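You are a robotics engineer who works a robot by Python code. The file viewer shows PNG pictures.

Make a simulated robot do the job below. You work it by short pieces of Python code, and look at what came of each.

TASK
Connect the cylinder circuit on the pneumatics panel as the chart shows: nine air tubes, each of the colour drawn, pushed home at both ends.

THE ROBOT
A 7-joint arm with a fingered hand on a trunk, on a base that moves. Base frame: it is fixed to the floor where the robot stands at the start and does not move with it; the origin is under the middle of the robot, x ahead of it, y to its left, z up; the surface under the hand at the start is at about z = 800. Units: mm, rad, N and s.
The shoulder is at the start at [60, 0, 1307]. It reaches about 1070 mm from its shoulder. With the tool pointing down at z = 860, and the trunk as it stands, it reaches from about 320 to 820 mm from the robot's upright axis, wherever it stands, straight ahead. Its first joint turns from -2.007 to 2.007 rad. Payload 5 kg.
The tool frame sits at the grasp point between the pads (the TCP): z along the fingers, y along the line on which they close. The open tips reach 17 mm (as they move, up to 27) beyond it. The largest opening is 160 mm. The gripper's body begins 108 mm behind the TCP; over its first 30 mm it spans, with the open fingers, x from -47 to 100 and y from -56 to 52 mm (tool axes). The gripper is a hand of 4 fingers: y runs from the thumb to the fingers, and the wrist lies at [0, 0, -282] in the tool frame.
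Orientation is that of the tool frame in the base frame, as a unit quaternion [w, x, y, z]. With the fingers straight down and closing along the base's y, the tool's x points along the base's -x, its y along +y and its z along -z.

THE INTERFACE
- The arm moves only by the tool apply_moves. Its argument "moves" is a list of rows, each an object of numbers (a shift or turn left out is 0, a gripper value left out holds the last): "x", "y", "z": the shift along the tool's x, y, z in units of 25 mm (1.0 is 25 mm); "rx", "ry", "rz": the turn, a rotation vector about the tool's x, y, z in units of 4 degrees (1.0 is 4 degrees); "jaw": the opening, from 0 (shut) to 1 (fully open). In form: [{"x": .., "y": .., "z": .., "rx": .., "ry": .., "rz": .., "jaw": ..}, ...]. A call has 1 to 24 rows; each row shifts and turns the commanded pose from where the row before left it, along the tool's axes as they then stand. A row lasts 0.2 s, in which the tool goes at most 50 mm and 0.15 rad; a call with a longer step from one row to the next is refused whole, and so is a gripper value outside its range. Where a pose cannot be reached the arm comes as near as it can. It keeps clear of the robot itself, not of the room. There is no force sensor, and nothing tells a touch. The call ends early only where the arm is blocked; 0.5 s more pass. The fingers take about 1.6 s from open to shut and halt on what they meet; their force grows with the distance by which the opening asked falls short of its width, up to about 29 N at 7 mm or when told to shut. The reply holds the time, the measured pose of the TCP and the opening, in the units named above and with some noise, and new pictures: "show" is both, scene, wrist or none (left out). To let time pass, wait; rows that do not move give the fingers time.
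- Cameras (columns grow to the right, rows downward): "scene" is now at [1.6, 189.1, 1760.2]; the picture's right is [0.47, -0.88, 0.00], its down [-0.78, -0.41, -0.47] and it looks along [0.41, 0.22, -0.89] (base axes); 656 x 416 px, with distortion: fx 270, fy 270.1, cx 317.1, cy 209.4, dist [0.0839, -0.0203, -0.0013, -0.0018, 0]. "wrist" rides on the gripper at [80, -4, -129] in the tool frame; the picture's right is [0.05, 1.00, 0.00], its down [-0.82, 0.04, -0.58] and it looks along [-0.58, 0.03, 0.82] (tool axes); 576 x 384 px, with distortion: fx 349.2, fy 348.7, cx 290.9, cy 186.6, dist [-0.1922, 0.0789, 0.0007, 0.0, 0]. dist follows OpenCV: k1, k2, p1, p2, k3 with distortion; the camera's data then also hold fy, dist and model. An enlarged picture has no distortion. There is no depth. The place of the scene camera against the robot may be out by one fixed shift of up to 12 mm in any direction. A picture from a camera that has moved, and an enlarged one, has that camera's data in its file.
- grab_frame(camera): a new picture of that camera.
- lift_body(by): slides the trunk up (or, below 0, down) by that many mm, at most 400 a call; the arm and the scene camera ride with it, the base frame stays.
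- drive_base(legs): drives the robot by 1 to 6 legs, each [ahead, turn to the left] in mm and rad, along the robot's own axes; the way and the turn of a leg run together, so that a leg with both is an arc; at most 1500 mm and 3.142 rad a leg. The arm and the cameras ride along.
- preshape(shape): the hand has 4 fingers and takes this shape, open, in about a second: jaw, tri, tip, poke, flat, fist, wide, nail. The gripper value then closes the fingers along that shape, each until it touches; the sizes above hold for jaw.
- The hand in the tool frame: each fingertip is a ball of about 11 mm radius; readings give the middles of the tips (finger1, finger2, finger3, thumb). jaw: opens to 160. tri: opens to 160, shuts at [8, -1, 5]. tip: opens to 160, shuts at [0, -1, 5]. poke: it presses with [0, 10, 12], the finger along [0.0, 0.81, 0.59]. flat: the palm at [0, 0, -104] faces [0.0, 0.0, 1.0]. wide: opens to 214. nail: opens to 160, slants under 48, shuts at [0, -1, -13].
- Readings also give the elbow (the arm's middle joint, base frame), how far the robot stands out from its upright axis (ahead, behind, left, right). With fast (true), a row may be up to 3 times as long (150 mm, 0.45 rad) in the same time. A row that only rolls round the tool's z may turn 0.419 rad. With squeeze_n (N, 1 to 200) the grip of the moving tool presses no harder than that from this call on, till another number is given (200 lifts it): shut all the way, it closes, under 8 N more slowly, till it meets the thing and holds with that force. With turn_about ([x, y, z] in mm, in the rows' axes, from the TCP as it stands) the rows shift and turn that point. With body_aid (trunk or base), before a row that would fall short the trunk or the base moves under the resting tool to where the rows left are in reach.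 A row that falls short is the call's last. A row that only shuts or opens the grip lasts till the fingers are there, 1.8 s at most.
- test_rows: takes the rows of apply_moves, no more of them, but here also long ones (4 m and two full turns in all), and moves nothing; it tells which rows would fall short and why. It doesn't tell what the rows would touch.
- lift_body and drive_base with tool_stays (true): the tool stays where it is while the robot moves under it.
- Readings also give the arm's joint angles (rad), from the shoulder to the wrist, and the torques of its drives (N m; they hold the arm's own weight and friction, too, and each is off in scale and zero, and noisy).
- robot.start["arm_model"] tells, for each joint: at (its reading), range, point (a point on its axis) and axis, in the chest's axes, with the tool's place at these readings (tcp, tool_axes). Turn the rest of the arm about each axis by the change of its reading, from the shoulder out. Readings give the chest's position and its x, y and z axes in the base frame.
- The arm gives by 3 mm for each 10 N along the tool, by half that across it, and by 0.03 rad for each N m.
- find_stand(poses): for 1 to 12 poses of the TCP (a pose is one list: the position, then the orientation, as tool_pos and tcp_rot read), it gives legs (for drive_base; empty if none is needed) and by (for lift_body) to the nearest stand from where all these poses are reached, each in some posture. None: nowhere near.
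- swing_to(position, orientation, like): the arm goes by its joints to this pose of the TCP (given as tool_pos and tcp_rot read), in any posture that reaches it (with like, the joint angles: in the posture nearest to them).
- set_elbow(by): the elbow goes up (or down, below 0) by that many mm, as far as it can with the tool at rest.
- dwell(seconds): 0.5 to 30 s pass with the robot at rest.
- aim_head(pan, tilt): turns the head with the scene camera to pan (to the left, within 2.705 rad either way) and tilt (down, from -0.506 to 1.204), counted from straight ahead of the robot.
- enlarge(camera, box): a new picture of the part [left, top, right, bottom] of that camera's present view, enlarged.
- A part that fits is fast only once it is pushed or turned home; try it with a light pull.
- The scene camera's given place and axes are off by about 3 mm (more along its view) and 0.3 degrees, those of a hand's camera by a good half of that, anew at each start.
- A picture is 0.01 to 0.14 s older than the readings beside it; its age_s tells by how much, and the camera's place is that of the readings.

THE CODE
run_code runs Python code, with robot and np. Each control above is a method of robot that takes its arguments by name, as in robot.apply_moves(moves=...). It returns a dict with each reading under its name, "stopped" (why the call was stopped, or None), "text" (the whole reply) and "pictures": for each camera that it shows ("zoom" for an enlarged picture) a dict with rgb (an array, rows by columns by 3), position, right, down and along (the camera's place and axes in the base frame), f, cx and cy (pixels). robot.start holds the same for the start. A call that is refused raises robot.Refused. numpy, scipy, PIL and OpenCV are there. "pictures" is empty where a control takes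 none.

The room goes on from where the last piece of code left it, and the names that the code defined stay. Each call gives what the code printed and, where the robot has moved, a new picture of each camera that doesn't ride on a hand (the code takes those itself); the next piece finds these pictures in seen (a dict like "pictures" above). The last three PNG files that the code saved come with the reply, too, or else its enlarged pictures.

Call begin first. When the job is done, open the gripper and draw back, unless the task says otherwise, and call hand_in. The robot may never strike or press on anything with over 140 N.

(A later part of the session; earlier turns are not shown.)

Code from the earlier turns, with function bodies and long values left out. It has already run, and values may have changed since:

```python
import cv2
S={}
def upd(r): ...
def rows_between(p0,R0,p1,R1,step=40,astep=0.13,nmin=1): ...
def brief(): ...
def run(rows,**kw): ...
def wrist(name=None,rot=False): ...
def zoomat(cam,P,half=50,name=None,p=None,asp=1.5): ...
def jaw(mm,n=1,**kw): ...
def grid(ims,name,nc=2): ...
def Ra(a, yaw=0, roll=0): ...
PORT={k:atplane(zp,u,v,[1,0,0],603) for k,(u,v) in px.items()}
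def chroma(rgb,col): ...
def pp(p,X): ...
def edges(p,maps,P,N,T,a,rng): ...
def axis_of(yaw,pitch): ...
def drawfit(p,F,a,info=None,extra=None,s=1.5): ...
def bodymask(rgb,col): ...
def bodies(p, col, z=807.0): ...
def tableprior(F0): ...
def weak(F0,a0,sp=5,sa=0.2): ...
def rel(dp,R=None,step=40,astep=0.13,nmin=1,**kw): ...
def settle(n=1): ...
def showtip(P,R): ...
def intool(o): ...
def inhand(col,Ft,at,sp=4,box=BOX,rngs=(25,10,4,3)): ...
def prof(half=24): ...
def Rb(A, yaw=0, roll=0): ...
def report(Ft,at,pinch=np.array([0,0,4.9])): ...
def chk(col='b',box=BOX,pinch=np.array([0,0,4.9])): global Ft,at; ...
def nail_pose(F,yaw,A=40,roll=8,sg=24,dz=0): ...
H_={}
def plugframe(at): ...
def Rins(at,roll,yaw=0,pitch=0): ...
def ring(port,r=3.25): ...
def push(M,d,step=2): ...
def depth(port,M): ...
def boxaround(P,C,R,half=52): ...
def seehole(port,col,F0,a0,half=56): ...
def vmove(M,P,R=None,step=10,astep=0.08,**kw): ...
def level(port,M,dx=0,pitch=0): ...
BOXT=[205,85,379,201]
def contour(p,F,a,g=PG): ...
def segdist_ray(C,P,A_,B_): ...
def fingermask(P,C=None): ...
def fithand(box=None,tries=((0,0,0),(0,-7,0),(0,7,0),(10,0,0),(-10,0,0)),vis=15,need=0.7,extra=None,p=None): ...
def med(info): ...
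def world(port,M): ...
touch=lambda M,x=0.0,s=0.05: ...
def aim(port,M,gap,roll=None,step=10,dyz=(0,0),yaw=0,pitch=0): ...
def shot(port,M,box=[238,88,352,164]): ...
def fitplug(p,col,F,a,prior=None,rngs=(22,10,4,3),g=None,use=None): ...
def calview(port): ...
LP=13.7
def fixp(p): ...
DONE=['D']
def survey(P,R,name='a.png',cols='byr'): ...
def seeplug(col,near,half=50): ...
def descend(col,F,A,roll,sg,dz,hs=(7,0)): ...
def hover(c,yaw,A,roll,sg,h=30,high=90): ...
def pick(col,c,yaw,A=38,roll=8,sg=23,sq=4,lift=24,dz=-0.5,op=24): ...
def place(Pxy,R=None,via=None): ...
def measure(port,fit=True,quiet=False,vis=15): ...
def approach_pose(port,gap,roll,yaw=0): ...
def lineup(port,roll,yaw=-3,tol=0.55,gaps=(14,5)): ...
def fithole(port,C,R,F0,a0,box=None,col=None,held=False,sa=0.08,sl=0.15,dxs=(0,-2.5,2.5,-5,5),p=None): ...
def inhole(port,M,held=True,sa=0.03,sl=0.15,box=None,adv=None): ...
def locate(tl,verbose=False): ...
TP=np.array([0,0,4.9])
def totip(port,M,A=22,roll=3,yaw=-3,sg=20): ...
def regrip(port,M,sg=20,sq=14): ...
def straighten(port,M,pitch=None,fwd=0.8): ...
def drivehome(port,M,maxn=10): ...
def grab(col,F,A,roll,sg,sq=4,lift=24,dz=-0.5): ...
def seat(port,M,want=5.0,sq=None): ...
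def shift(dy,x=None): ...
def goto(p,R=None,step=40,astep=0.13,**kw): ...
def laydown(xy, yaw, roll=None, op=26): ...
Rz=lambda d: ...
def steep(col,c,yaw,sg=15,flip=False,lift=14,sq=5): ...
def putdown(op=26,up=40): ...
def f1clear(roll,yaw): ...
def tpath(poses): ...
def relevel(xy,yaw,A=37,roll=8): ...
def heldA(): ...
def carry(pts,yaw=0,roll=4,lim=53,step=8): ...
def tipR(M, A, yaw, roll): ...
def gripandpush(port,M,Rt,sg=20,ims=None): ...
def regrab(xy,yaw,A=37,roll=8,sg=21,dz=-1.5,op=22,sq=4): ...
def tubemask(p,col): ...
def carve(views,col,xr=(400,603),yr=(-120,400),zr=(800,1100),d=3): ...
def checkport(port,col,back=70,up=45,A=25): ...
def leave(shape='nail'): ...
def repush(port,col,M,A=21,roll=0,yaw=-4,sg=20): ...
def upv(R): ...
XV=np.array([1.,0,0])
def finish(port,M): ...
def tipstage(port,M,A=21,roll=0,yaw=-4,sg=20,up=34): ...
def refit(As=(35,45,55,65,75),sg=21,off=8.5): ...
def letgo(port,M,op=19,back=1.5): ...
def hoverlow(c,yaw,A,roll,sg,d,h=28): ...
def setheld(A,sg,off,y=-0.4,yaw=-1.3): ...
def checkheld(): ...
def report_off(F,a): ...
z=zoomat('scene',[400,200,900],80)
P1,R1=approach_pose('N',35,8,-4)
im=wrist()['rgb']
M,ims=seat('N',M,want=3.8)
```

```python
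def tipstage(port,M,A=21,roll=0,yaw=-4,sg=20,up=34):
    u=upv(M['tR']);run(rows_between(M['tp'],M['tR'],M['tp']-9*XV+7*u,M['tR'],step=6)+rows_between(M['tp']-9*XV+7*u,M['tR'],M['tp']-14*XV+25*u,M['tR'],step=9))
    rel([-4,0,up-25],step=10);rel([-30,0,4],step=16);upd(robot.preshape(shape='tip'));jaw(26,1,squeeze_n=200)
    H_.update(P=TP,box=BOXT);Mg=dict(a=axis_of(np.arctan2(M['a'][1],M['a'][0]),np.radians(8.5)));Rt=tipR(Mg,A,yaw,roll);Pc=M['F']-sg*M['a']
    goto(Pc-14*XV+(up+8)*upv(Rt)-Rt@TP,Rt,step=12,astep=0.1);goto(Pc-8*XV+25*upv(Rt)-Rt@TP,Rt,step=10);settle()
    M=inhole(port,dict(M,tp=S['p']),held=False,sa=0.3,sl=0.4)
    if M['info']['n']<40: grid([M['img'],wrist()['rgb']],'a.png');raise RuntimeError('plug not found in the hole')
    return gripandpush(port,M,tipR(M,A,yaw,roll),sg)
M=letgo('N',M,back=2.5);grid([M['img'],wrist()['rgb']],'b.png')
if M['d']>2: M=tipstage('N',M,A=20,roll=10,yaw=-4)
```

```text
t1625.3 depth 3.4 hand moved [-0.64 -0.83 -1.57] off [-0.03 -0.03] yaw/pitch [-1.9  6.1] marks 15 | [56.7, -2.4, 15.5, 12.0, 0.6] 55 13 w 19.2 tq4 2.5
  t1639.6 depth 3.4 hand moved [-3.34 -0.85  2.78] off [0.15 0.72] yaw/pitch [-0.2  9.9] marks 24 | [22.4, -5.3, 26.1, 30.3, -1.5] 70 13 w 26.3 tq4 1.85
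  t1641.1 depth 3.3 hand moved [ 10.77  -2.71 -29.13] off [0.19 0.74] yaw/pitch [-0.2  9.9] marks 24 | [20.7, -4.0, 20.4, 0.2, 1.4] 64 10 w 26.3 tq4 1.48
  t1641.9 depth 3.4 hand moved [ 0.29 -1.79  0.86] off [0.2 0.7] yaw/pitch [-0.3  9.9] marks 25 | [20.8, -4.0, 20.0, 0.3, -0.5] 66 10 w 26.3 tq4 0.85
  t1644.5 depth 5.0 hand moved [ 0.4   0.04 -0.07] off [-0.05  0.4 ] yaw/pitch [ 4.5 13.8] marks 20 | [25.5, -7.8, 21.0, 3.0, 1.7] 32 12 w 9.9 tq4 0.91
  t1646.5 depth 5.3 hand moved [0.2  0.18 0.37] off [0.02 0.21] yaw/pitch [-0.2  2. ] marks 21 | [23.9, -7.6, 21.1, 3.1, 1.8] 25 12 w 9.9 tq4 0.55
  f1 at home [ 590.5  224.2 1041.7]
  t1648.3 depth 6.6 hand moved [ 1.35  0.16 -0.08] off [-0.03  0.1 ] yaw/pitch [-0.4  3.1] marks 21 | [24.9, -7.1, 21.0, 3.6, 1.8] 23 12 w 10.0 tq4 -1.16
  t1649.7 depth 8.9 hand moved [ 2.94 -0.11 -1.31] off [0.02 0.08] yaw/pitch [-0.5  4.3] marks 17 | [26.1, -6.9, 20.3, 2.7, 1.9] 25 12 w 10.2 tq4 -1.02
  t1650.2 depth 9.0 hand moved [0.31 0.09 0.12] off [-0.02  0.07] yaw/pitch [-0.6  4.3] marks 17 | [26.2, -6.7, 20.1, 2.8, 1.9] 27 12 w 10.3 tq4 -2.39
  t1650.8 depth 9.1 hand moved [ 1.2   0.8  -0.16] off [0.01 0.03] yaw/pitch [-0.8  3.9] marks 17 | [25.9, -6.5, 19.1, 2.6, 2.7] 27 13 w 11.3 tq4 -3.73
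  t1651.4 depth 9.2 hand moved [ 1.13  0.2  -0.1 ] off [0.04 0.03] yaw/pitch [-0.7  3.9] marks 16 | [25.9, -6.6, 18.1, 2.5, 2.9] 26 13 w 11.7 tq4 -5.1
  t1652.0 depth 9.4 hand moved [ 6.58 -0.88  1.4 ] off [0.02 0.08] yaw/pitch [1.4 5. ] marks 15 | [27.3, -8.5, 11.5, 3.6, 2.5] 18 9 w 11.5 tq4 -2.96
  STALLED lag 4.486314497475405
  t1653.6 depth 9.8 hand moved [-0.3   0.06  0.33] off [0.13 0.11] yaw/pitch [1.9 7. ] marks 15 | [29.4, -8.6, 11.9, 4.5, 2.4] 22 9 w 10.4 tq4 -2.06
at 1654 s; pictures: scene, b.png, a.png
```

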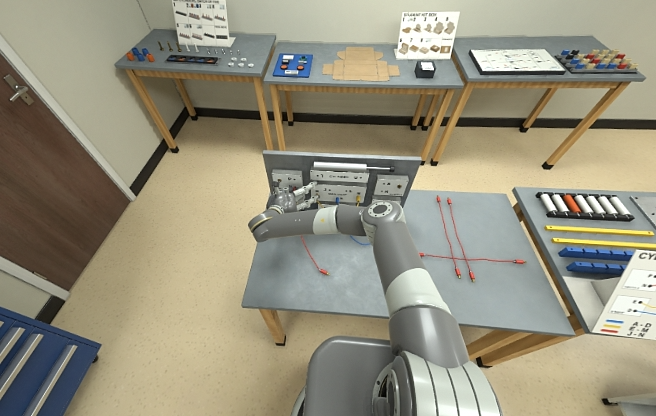

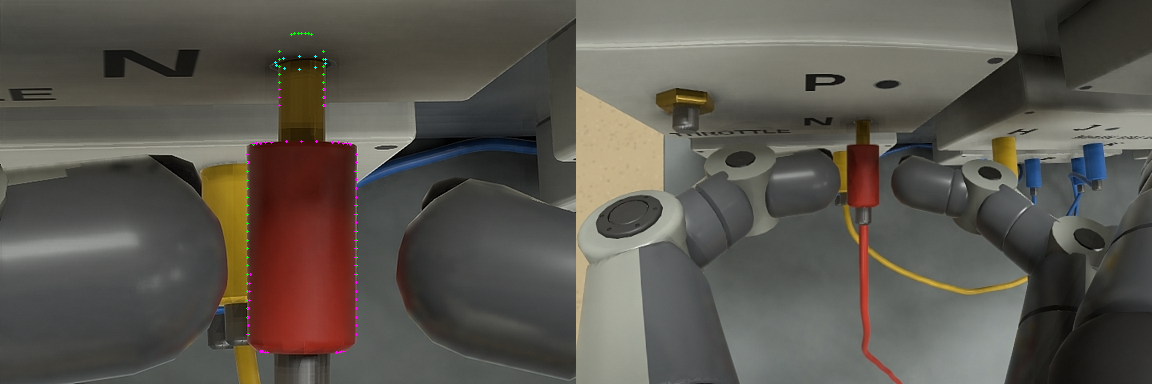

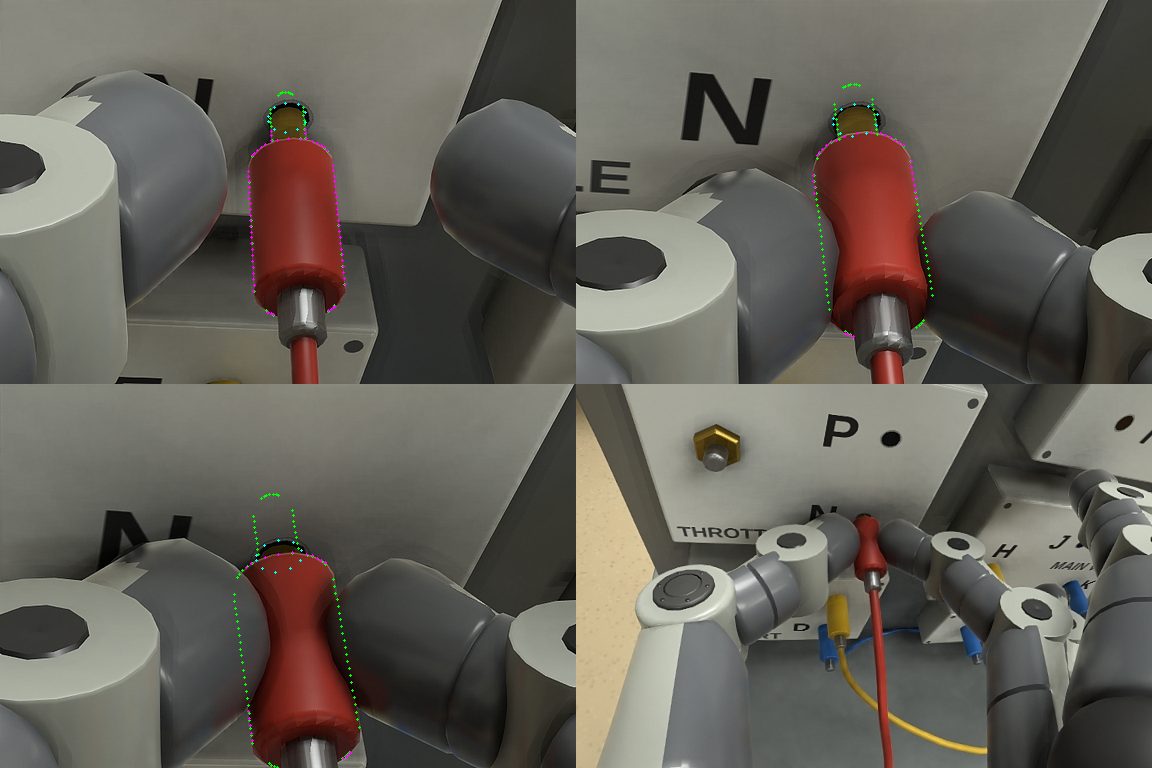

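```python
def drivehome(port,M,maxn=10):
    ims=[M['img']];x0=M['tp'][0];cmd=0;corr=np.zeros(3)
    for k in range(maxn):
        a=M['a'];c=np.clip(np.array([0,a[1],a[2]])*24*0.6,-0.9,0.9)
        if np.linalg.norm(corr+c)>3.5: c*=0
        corr+=c
        push(M,np.array([3.,0,0])+c,step=3.5);cmd+=3;M=inhole(port,M,sa=0.025,sl=0.15);lag=cmd-(M['tp'][0]-x0)
        if M['d']>13.0: break
        if lag>11.5 or report(M['tR'].T@(M['F']-M['tp']),M['tR'].T@M['a'],TP)['sg']<15: print('  STALLED lag',lag);break
    ims.append(M['img']);M['lag']=lag;return M,ims
SQ=[20]
def gripandpush(port,M,Rt,sg=20,ims=None):
    ims=[M['img']]
    for k in range(4):
        Pc=M['F']-sg*M['a'];e=Pc-Rt@TP-M['tp']
        if k>0 and np.linalg.norm(e[1:])<0.9 and abs(e[0])<1.5: break
        vmove(M,M['tp']+e,Rt,step=8,astep=0.06);settle();M=inhole(port,M,held=False,sa=0.3,sl=0.4)
        if M['info']['n']<35: grid([M['img'],wrist()['rgb']],'a.png');raise RuntimeError('plug lost')
    pitch=float(np.degrees(np.arcsin(M['a'][2])))
    jaw(0,1,squeeze_n=6);run([dict(jaw=0)]+[dict(x=0)],squeeze_n=14);M=inhole(port,M,held=False,sa=0.06,sl=0.3)
    M=straighten(port,M,pitch=pitch+1.0)
    run([dict(jaw=0)]+[dict(x=0)],squeeze_n=SQ[0])
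    f1=M['tp']+M['tR']@np.array(S['r']['fingertips'][0]);print('  f1 centre at home',np.round(f1+[14.3-M['d'],0,0],1))
    M,im2=drivehome(port,M);ims+=im2
    if M['d']>13: M=finish(port,M);ims.append(M['img'])
    else: push(M,[-M['lag']+1,0,0],step=3);M=inhole(port,M);ims.append(wrist()['rgb'])
    grid(ims,'a.png');return M
push(M,[-1,0,0]);jaw(24,2,squeeze_n=200);M=inhole('N',M,held=False,sa=0.1,sl=0.3)
M=gripandpush('N',M,tipR(M,20,-3,10))
```

```text
t1655.8 depth 9.0 hand moved [-1.49 -1.11 -0.22] off [-0.03  0.66] yaw/pitch [1.6 4.7] marks 19 | [27.0, -8.7, 12.9, 3.1, 1.7] 65 13 w 26.3 tq4 -0.81
  t1657.3 depth 8.9 hand moved [-3.51 -2.43 -4.42] off [-0.04  0.67] yaw/pitch [1.3 4.4] marks 14 | [20.4, -3.1, 16.5, 1.1, 0.6] 61 11 w 25.9 tq4 0.77
  t1658.1 depth 8.9 hand moved [-3.9   0.08  0.76] off [-0.03  0.7 ] yaw/pitch [1.3 4.4] marks 17 | [20.4, -2.6, 20.3, 0.1, 0.6] 61 11 w 25.5 tq4 0.83
  t1660.7 depth 10.0 hand moved [ 0.39  0.55 -0.12] off [-0.08  0.3 ] yaw/pitch [5.2 7.1] marks 16 | [23.7, -6.0, 20.8, 1.7, 2.6] 27 12 w 10.3 tq4 1.03
  t1662.0 depth 9.9 hand moved [-0.2  -1.07 -0.11] off [-0.15  0.3 ] yaw/pitch [2.3 1.4] marks 17 | [23.7, -8.0, 20.7, 1.7, 2.7] 27 12 w 9.7 tq4 0.41
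  f1 centre at home [ 584.6  222.8 1038.6]
  t1663.8 depth 10.6 hand moved [0.77 0.69 0.36] off [-0.08  0.15] yaw/pitch [2.8 3.5] marks 18 | [25.9, -8.2, 20.6, 3.2, 3.2] 27 13 w 9.8 tq4 -0.91
  t1664.9 depth 10.9 hand moved [0.48 0.48 0.03] off [-0.16  0.13] yaw/pitch [2.2 4.5] marks 18 | [26.9, -7.5, 20.3, 3.6, 3.4] 26 13 w 10.4 tq4 -2.46
  t1665.9 depth 11.0 hand moved [0.51 0.7  0.1 ] off [-0.17  0.12] yaw/pitch [1.6 4.5] marks 17 | [26.9, -6.9, 19.9, 3.8, 3.8] 27 13 w 10.3 tq4 -3.71
  t1666.7 depth 11.0 hand moved [1.   0.36 0.08] off [-0.19  0.09] yaw/pitch [1.1 4. ] marks 16 | [26.3, -6.5, 18.9, 3.6, 4.1] 25 13 w 11.3 tq4 -5.34
  t1667.2 depth 20.4 hand moved [9.37 0.39 7.93] off [0. 0.] yaw/pitch [1.1 4. ] marks 12 | [25.6, -6.6, 18.4, 10.9, 2.7] 0 0 w 8.1 tq4 -2.4
  t1668.0 depth 20.5 hand moved [0.14 0.16 0.01] off [0. 0.] yaw/pitch [1.1 4. ] marks 12 | [25.6, -6.6, 18.4, 11.0, 2.9] 0 0 w 7.6 tq4 -2.25
  t1668.9 depth 20.0 hand moved [-0.52 -0.84  0.19] off [0. 0.] yaw/pitch [1.1 4. ] marks 12 | [25.4, -6.7, 18.4, 11.0, 2.0] 0 0 w 6.4 tq4 0.93
  t1672.8 depth 9.2 hand moved [-10.86   3.25  17.57] off [-0.15  0.23] yaw/pitch [1.5 4.9] marks 11 | [26.8, -6.8, 16.6, 29.8, 2.3] 65 13 w 22.4 tq4 1.05
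N NOT HOME ['D', 'A', 'B', 'K', 'C', 'F', 'M', 'E', 'G', 'H']
at 1673 s; pictures: scene, a.png
```

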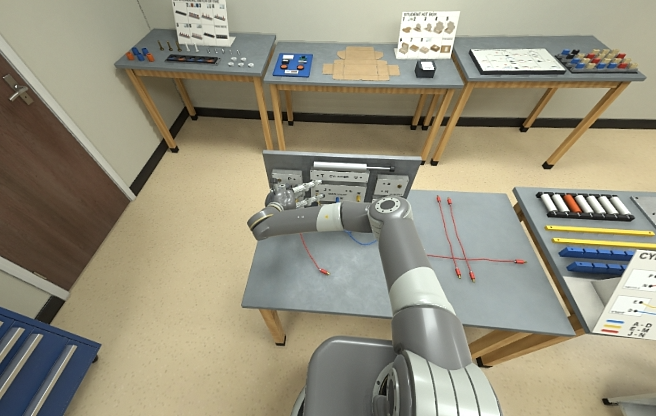

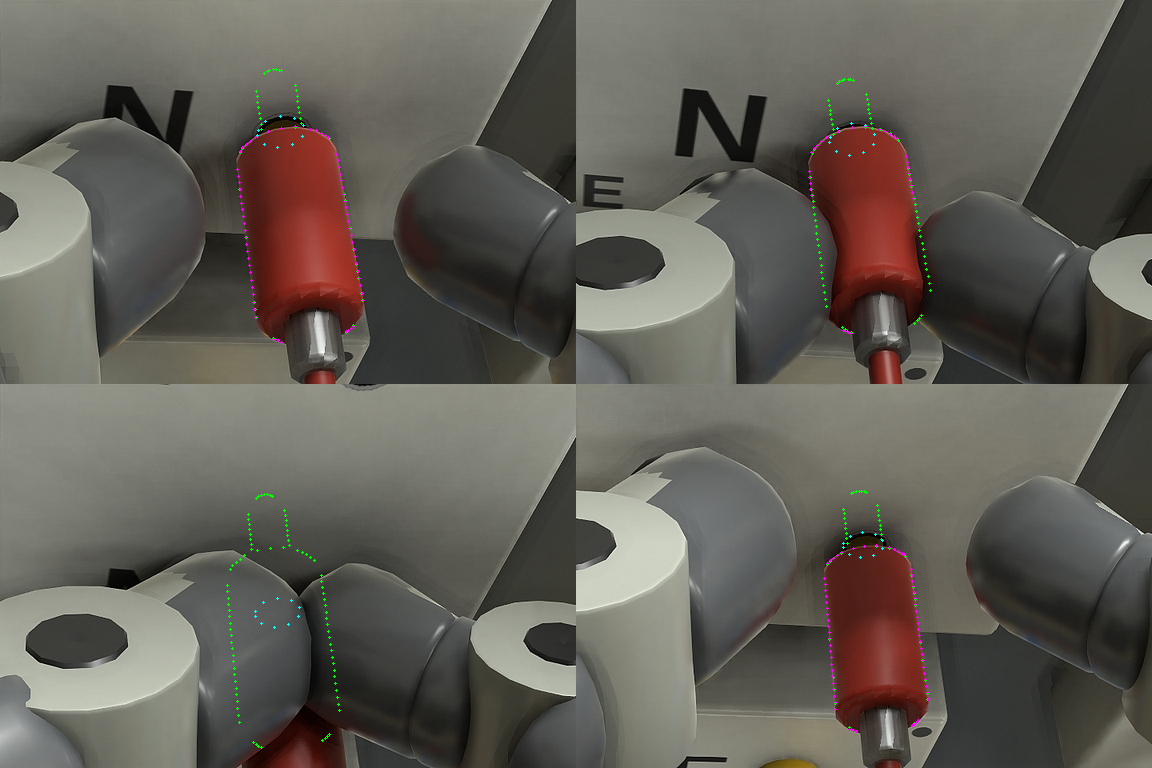

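```python
def shoulderpush(port,M,A=12,roll=0,yaw=-3,sg=30.5,maxlag=15,sq=14):
    Rt=Ra(A,yaw,roll);ims=[]
    def tgt(M):
        a=M['a'].copy();a[2]-=np.radians(2.0);a/=np.linalg.norm(a);return PORT[port]+a*(M['d']-LP-sg)
    jaw(26,1,squeeze_n=200)
    e=tgt(M)-Rt@TP-M['tp']
    if np.linalg.norm(e[1:])>8:
        vmove(M,M['tp']+e+18*upv(Rt),Rt,step=8,astep=0.06);settle();M=inhole(port,M,held=False,sa=0.1,sl=0.3)
    for k in range(4):
        e=tgt(M)-Rt@TP-M['tp']
        if k>0 and np.linalg.norm(e[1:])<0.8 and abs(e[0])<1.0: break
        vmove(M,M['tp']+e,Rt,step=8,astep=0.06);settle();M=inhole(port,M,held=False,sa=0.1,sl=0.3)
        assert M['info']['n']>=35
    ims.append(M['img'])
    jaw(0,1,squeeze_n=5);run([dict(jaw=0)]+[dict(x=0)],squeeze_n=sq);M=inhole(port,M,held=False,sa=0.04,sl=0.2);ims.append(M['img'])
    print('  f1 centre at home',np.round(M['tp']+M['tR']@np.array(S['r']['fingertips'][0])+[14.3-M['d'],0,0],1))
    x0=M['tp'][0];z0=M['tp'][1:].copy();cmd=0
    for k in range(10):
        push(M,[2.5,0,0],step=3);cmd+=2.5;M=inhole(port,M,held=False,sa=0.025,sl=0.15);lag=cmd-(M['tp'][0]-x0)
        if M['info']['n']<15 or np.linalg.norm(M['tp'][1:]-z0)>4.5: print('  SLIPPED');break
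        if M['d']>13.3: break
        if lag>maxlag: print('  STALLED',lag);break
    ims.append(M['img']);push(M,[-lag-1,0,0],step=3);jaw(22,1,squeeze_n=200);settle();M=inhole(port,M,held=False,sa=0.05,sl=0.2);ims.append(M['img']);grid(ims,'a.png');return M
M=shoulderpush('N',M,A=12,roll=10,yaw=-3)
```

```text
t1674.5 depth 9.2 hand moved [-11.77  -4.49 -12.39] off [-0.11  0.48] yaw/pitch [1.7 5.9] marks 12 | [18.6, -3.8, 29.0, 18.9, 0.5] 64 12 w 25.8 tq4 0.65
  t1675.9 depth 8.9 hand moved [  1.13  -3.61 -18.08] off [-0.02  0.64] yaw/pitch [1.4 5.1] marks 24 | [17.8, -3.3, 29.5, 0.2, 0.3] 61 11 w 25.8 tq4 1.01
  t1676.7 depth 8.9 hand moved [-0.97 -0.03  0.83] off [-0.03  0.63] yaw/pitch [1.5 5.2] marks 23 | [17.9, -3.3, 30.4, 0.8, 0.1] 61 11 w 25.8 tq4 0.93
  t1679.5 depth 9.5 hand moved [-0.55  0.35  0.01] off [-0.33  0.21] yaw/pitch [2.3 3.6] marks 24 | [16.5, -4.4, 31.5, 0.5, 1.4] 38 11 w 6.8 tq4 0.02
  f1 centre at home [ 563.5  205.8 1042.3]
  t1680.2 depth 9.5 hand moved [ 0.39  0.44 -0.25] off [-0.2   0.11] yaw/pitch [2.1 3.3] marks 24 | [16.1, -4.2, 31.1, 0.2, 1.6] 37 10 w 7.5 tq4 -1.02
  t1681.8 depth 9.7 hand moved [ 0.44 -0.03  0.43] off [-0.25  0.12] yaw/pitch [2.9 3.4] marks 23 | [16.5, -5.0, 30.8, 0.7, 2.0] 34 12 w 7.2 tq4 -2.44
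  t1682.3 depth 9.7 hand moved [ 0.54 -0.11 -0.43] off [-0.3   0.14] yaw/pitch [3.  3.5] marks 23 | [16.6, -4.9, 30.3, 0.3, 2.0] 38 12 w 7.8 tq4 -3.8
  t1683.0 depth 12.7 hand moved [3.11 0.25 0.56] off [-0.31  0.16] yaw/pitch [3.4 3.6] marks 21 | [16.8, -5.3, 30.1, 0.7, 2.3] 38 12 w 8.5 tq4 -3.81
  t1684.4 depth 14.5 hand moved [1.71 0.26 0.47] off [-0.27  0.13] yaw/pitch [3.9 3.5] marks 19 | [16.8, -5.8, 30.1, 1.2, 2.6] 37 12 w 8.5 tq4 -3.66
  t1688.0 depth 13.9 hand moved [-0.86 -1.95 -0.37] off [-0.26  0.44] yaw/pitch [2.6 3.7] marks 18 | [16.6, -4.6, 30.6, 0.2, 0.1] 63 12 w 21.7 tq4 0.98
at 1688 s; pictures: scene, a.png
```

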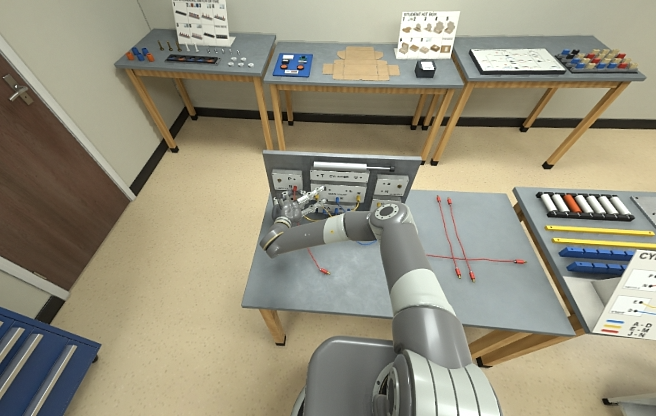

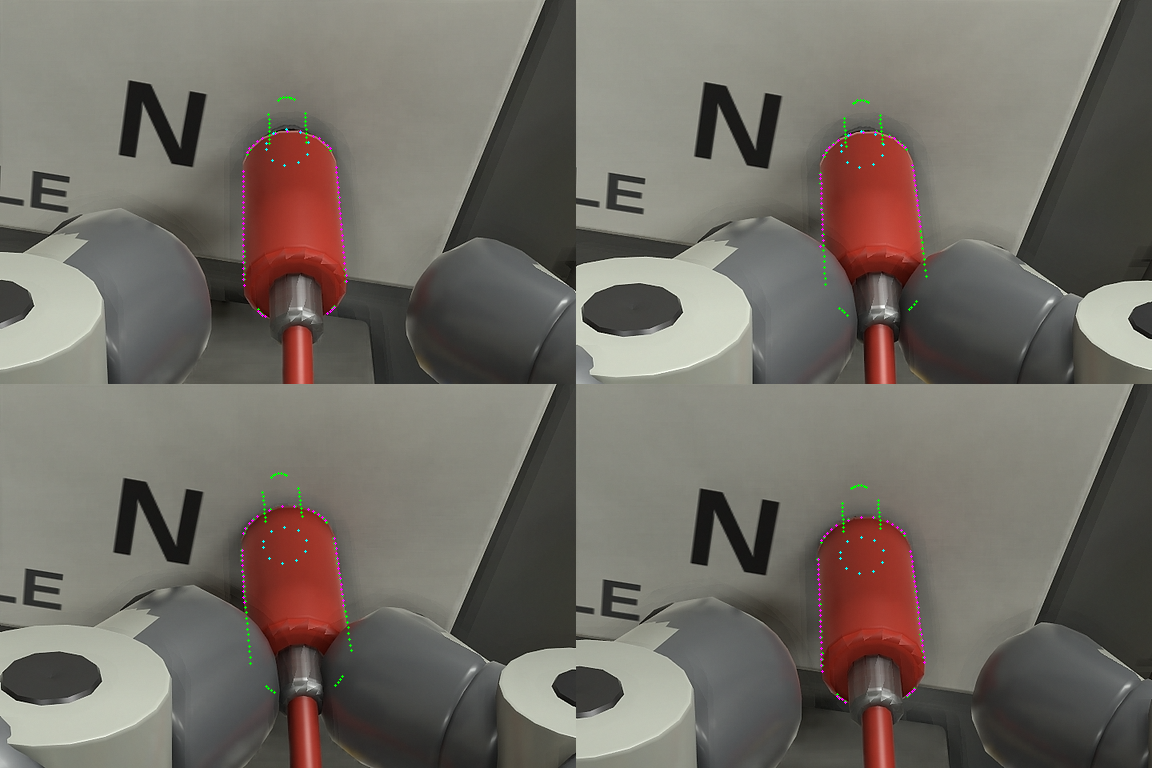

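```python
def pulltest(port,M,press=3.5):
    # from the open shoulder pose: press on the shoulder, then grip the body and pull lightly
    jaw(0,1,squeeze_n=5);run([dict(jaw=0)]+[dict(x=0)],squeeze_n=14);push(M,[press+2,0,0]);M1=inhole(port,M,held=False,sa=0.03);push(M1,[-press-2,0,0],step=3)
    jaw(24,1,squeeze_n=200);push(M1,[10.5,0,0],step=6);jaw(0,1,squeeze_n=6);run([dict(jaw=0)]+[dict(x=0)],squeeze_n=14);M1=inhole(port,M1,held=False,sa=0.03)
    push(M1,[-3,0,0]);M2=inhole(port,M1,held=False,sa=0.03);push(M2,[3,0,0]);jaw(21,1,squeeze_n=200);push(M2,-12*XV+24*upv(M2['tR']),step=8);settle()
    M3=inhole(port,dict(M2,F=PORT[port].copy(),a=np.array([1.,0,0])),held=False,sa=0.05)
    ok=M3['d']>13.5 and M2['d']>13.5
    if ok and port not in DONE: DONE.append(port)
    print(port,'HOME' if ok else 'NOT HOME',DONE);return M3
M=pulltest('N',M);grid([M['img'],wrist()['rgb']],'a.png')
```

```text
t1691.1 depth 14.6 hand moved [0.32 1.13 0.15] off [-0.04  0.1 ] yaw/pitch [1.4 3.3] marks 18 | [16.1, -3.5, 30.9, 0.5, 0.4] 39 12 w 6.8 tq4 -2.59
  t1696.7 depth 14.7 hand moved [ 9.16 -1.    0.03] off [-0.18  0.11] yaw/pitch [3.1 5.5] marks 14 | [18.5, -4.8, 21.9, 0.7, -0.1] 32 12 w 9.3 tq4 0.36
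  t1697.5 depth 14.7 hand moved [-0.53 -0.34 -0.03] off [-0.15  0.08] yaw/pitch [5. 6.] marks 13 | [19.3, -6.6, 22.4, 1.0, 0.2] 28 13 w 9.5 tq4 2.68
  t1701.1 depth 14.2 hand moved [-10.61   4.51  23.88] off [-0.19  0.22] yaw/pitch [1.9 3.7] marks 12 | [16.5, -3.9, 30.8, 24.8, -0.5] 64 12 w 20.0 tq4 0.94
N HOME ['D', 'A', 'B', 'K', 'C', 'F', 'M', 'E', 'G', 'H', 'N']
at 1701 s; pictures: scene, a.png
```

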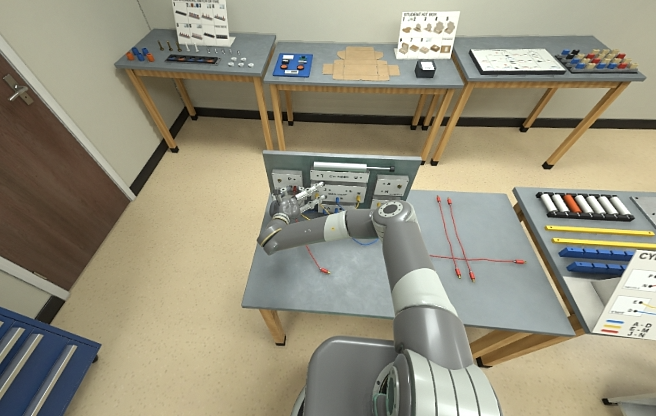

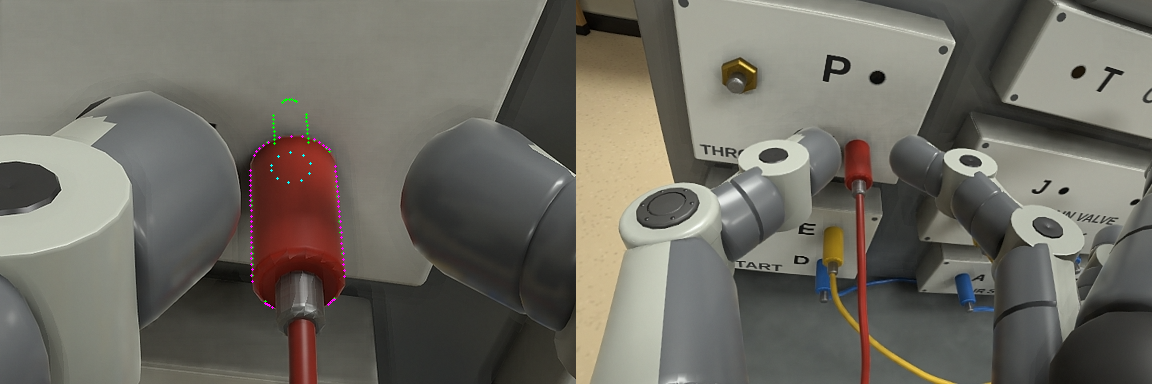

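```python
leave();goto([450,260,1090],Ra(40,0),step=25)
out=survey([400,200,1070],Ra(62,0),'a.png','r')
```

```text
t 1706.9 T [ 400.17  199.64 1068.5 ] z [0.468, -0.003, -0.884] x [0.884, 0.003, 0.468] w 159.1 q [0.6, 1.76, 1.56, 2.14, 1.58, -1.99, 0.57] stop None
r [322.29 168.12] -113
at 1707 s; pictures: scene, a.png
```

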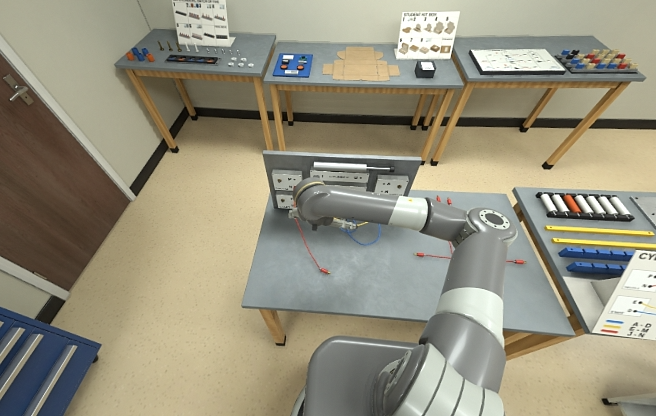

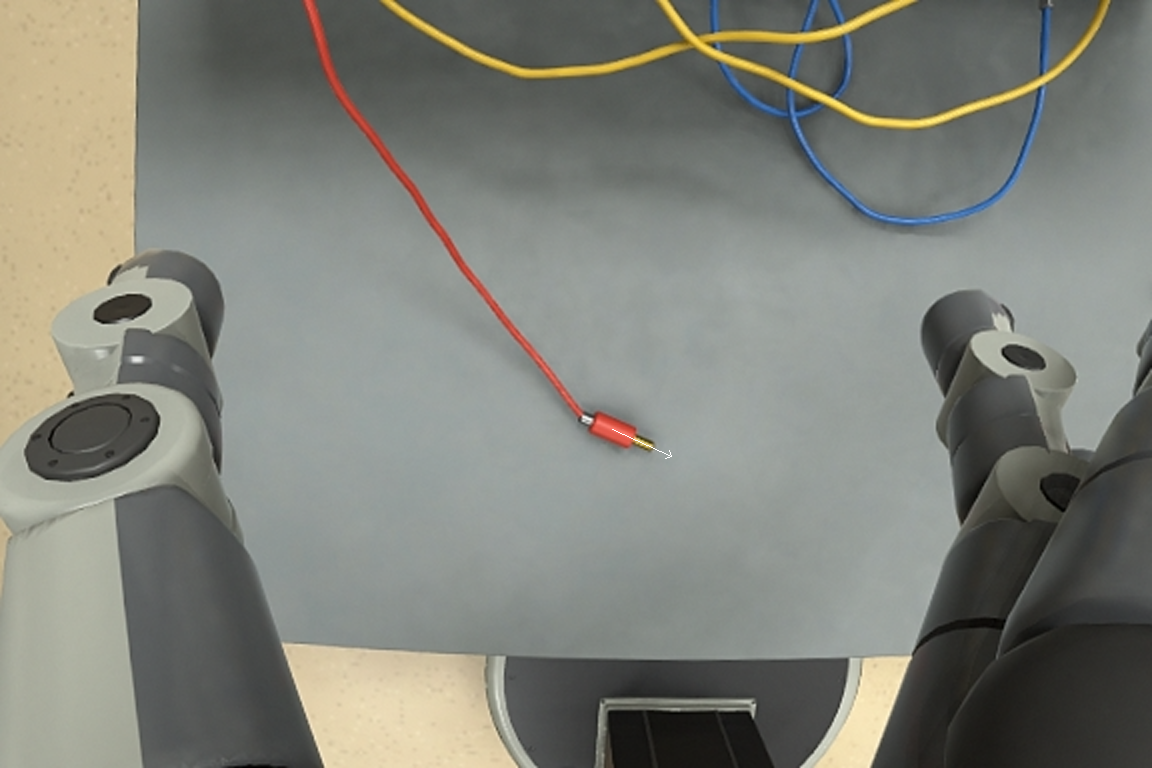

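```python
jaw(24,1,squeeze_n=200)
Pg,Rg=nail_pose(np.array([322,168,807])+13*axis_of(np.radians(-113),0),-113,46,7,21)
r=tpath([([310,150,1010],Ra(55,-60,4)),(Pg+[-20,-10,100],Rg),(Pg,Rg)]);assert 'short' not in r['text'][:40]
goto([310,150,1010],Ra(55,-60,4))
F=hoverlow([322,168],-113,46,7,21,(-25,0));brief();i0=wrist()['rgb']
ims=grab('r',F,46,7,21,lift=14,dz=-1.0)
run([dict(jaw=0),dict(x=0)],squeeze_n=8);run([dict(jaw=0),dict(x=0),dict(x=0)],squeeze_n=11);checkheld()
grid([i0]+ims+[wrist()['rgb']],'a.png')
```

```text
10 every row is in reach
fingertips at the last pose, as now bent (base frame): [[12.0, 291.0, 850.0], [98.0, 344.0, 815.0], [-9.0, 330.0, 809.0], [142.0, 361.0, 811.0]]
t 1716.4 T [318.18 166.46 832.9 ] z [-0.351, -0.609, -0.711] x [-0.202, -0.693, 0.692] w 24.6 q [-0.13, 1.74, 0.89, 1.03, 2.56, -2.08, 2.16] stop None
  plug [318.41 156.13 806.31] -111.3 87 move [  2.24   2.25 -21.74]
  plug [316.98 156.75 807.03] -111.3 88 move [-1.02 -0.71 -5.85]
  left over [-1.83  0.62 -2.32] 81
  left over [ 0.73 -0.14 -1.78]
  held {'A': 55.2, 'yaw': -1.1, 'sg': 20.7, 'off': 9.3, 'y': -0.7} (52, 53) w 5.0
  held {'A': 56.0, 'yaw': -0.7, 'sg': 20.4, 'off': 9.0, 'y': -0.8} (50, 52) w 3.5
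at 1725 s; pictures: scene, a.png
```

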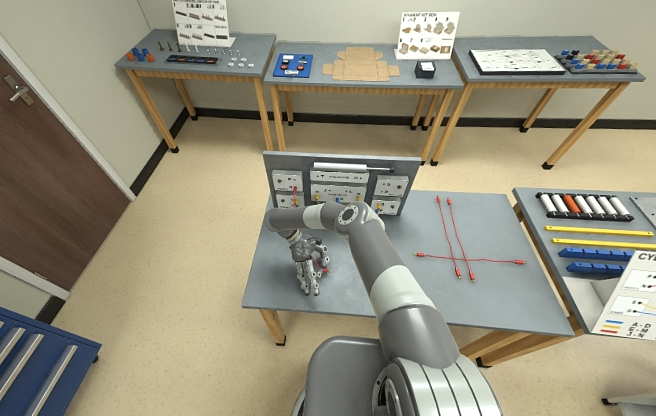

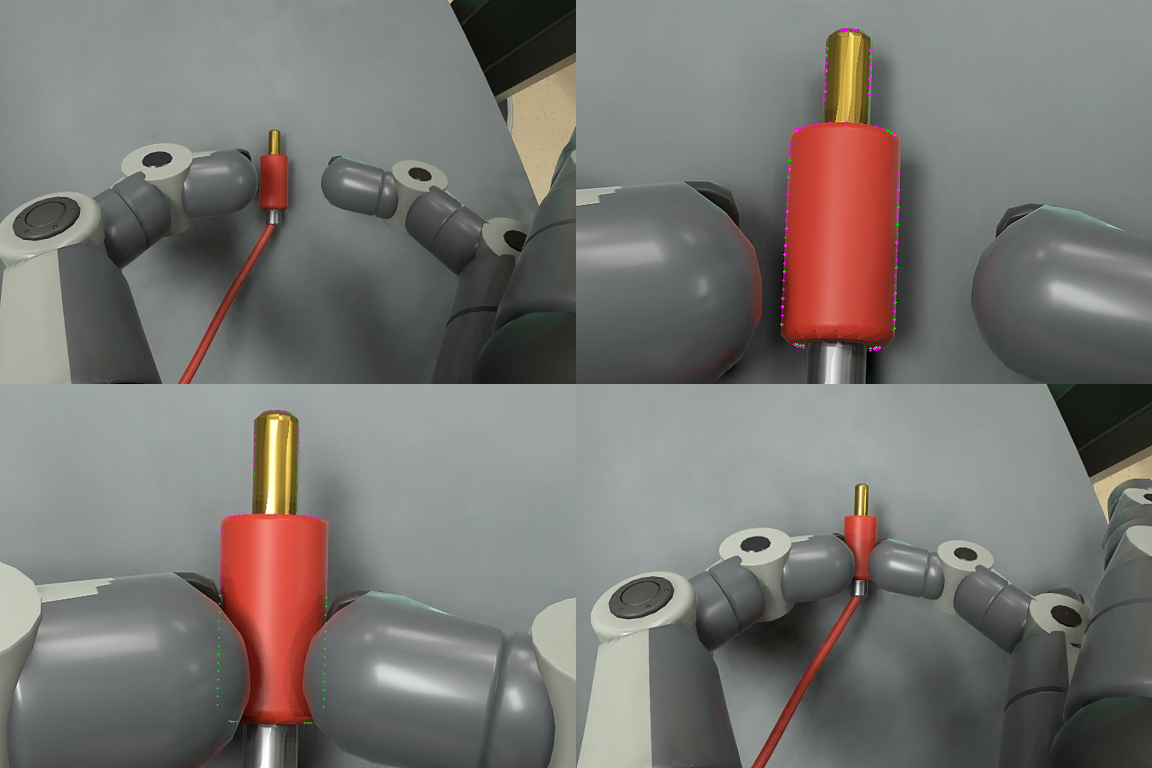

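```python
goto([350,170,835],Ra(50,-95,7),step=8,astep=0.07);checkheld()
ims=regrab([380,175],-75,A=35,sg=21,op=21)
run([dict(jaw=0),dict(x=0)],squeeze_n=8);run([dict(jaw=0),dict(x=0),dict(x=0)],squeeze_n=12);checkheld()
grid(ims+[cv2.resize(H_['img'],(576,384)),wrist()['rgb']],'a.png');brief()
```

```text
held {'A': 56.4, 'yaw': -1.5, 'sg': 20.6, 'off': 9.6, 'y': -0.7} (50, 52) w 2.3
  held {'A': 56.7, 'yaw': -1.6, 'sg': 20.6, 'off': 9.7, 'y': -0.7} (50, 52) w 2.4
  plug [388.25 159.36 807.06] -69.9 76 move [ 2.68 -6.52 -2.2 ]
  before {'A': 35.2, 'yaw': 0.3, 'sg': 22.2, 'off': 7.3, 'y': -0.5} [[29.5, 123.7, -15.1], [0.0, 20.8, -11.4], [-30.9, 123.4, -14.7], [0.4, -22.6, -14.3]]
  held {'A': 34.9, 'yaw': -1.3, 'sg': 20.8, 'off': 5.5, 'y': -1.1} (51, 52) w 6.2
  held {'A': 35.8, 'yaw': -1.2, 'sg': 21.1, 'off': 6.1, 'y': -1.0} (50, 50) w 5.6
  held {'A': 36.0, 'yaw': -0.7, 'sg': 21.0, 'off': 6.1, 'y': -1.0} (51, 51) w 5.4
t 1739.1 T [382.91 168.69 821.3 ] z [0.202, -0.796, -0.57] x [0.312, -0.5, 0.808] w 5.4 q [-0.26, 1.8, 0.83, 1.08, 2.08, -2.12, 1.79] stop None
at 1739 s; pictures: scene, a.png
```

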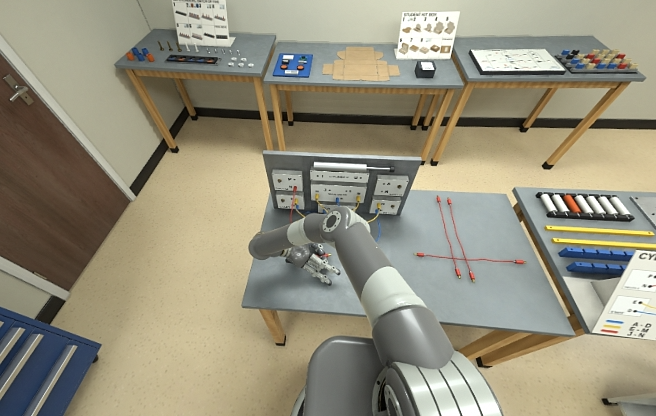

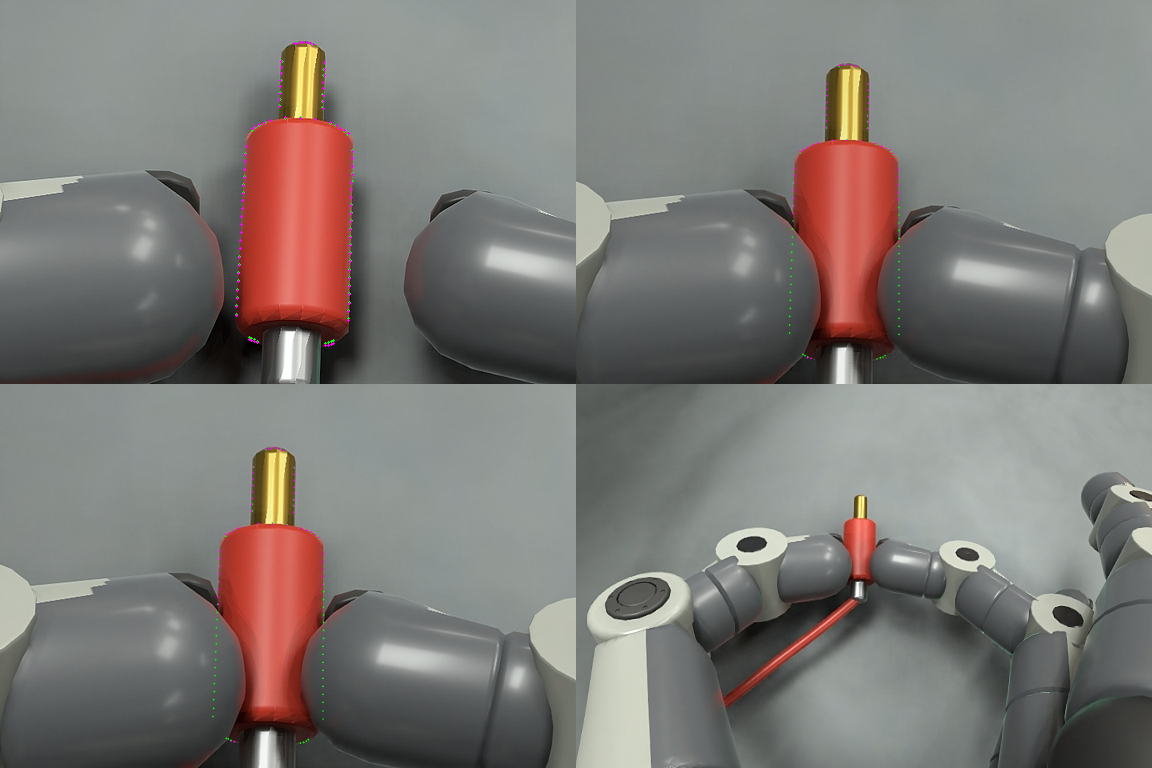

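```python
carry([[395,160,870,-50],[410,155,930,-25],[430,155,990,-8],[480,160,1012,-4]],roll=11,lim=54,step=9)
for ro in (8,11,14): print(ro,f1clear(ro,-4))
P1,R1=approach_pose('J',38,11,-4);goto(P1+[0,0,15],R1,step=8,astep=0.06);goto(P1,R1,step=7);checkheld()
assert heldA()<54
M=lineup('J',11,yaw=-4);print(f1clear(11,-4));grid([cv2.resize(H_['img'],(576,384)),wrist()['rgb']],'a.png');brief()
```

```text
[395 160 870 -50]  held {'A': 36.2, 'yaw': -0.8, 'sg': 21.2, 'off': 6.5, 'y': -1.0} (50, 51) w 5.4
[410 155 930 -25]  held {'A': 36.8, 'yaw': -0.9, 'sg': 22.0, 'off': 7.8, 'y': -0.7} (48, 52) w 4.4
[430 155 990  -8]  held {'A': 36.7, 'yaw': -1.7, 'sg': 21.4, 'off': 6.6, 'y': -0.6} (50, 53) w 4.6
[ 480  160 1012   -4]  held {'A': 37.2, 'yaw': -1.9, 'sg': 21.2, 'off': 6.5, 'y': -0.6} (49, 53) w 4.6
8 {'f1': array([ -2.4, -93.4,  34.4]), 'f3': array([ -55.6, -108. ,   -8.8]), 'cam': np.float64(-45.5)}
11 {'f1': array([ -2.3, -91.5,  39.3]), 'f3': array([ -55.6, -108.3,   -2.9]), 'cam': np.float64(-45.0)}
14 {'f1': array([ -2.1, -89.3,  44.1]), 'f3': array([ -55.6, -108.3,    2.9]), 'cam': np.float64(-44.5)}
  held {'A': 37.2, 'yaw': -1.7, 'sg': 21.2, 'off': 6.6, 'y': -0.7} (50, 53) w 4.6
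  t1750.2 tip-port [-39.64   0.36   1.68] yaw/pitch [-4.1 -0. ] marks 25 0.1 | hand [37.2, -1.7, 21.2, 6.6, -0.6] (50, 53) w 4.6 tq4 -2.21
  t1751.4 tip-port [-14.33  -0.1    0.21] yaw/pitch [-4.3  0.1] marks 18 0.11 | hand [37.4, -1.5, 21.2, 6.7, -0.8] (51, 53) w 4.6 tq4 -2.83
  t1752.2 tip-port [-4.72 -0.15  1.1 ] yaw/pitch [-3.8  0.2] marks 16 0.13 | hand [37.4, -1.5, 21.2, 6.8, -0.8] (51, 53) w 4.6 tq4 -2.65
  t1753.0 tip-port [-2.81  0.4  -0.4 ] yaw/pitch [-3.8 -0.1] marks 15 0.12 | hand [37.2, -1.5, 21.2, 6.6, -0.8] (51, 53) w 4.6 tq4 -3.24
  t1753.5 tip-port [-2.63 -0.29  0.14] yaw/pitch [-3.8 -0. ] marks 15 0.12 | hand [37.2, -1.6, 21.2, 6.6, -0.8] (51, 53) w 4.6 tq4 -2.71
  f1 [ 587.88   73.21 1025.04]
{'f1': array([ -1.8, -91.6,  39.5]), 'f3': array([ -55. , -108.6,   -2.8]), 'cam': np.float64(-45.3)}
t 1753.5 T [577.78 166.13 982.6 ] z [0.786, -0.187, -0.589] x [0.611, 0.093, 0.786] w 4.6 q [0.24, 1.39, 0.88, 1.72, 1.03, -1.42, 0.78] stop None
at 1754 s; pictures: scene, a.png
```

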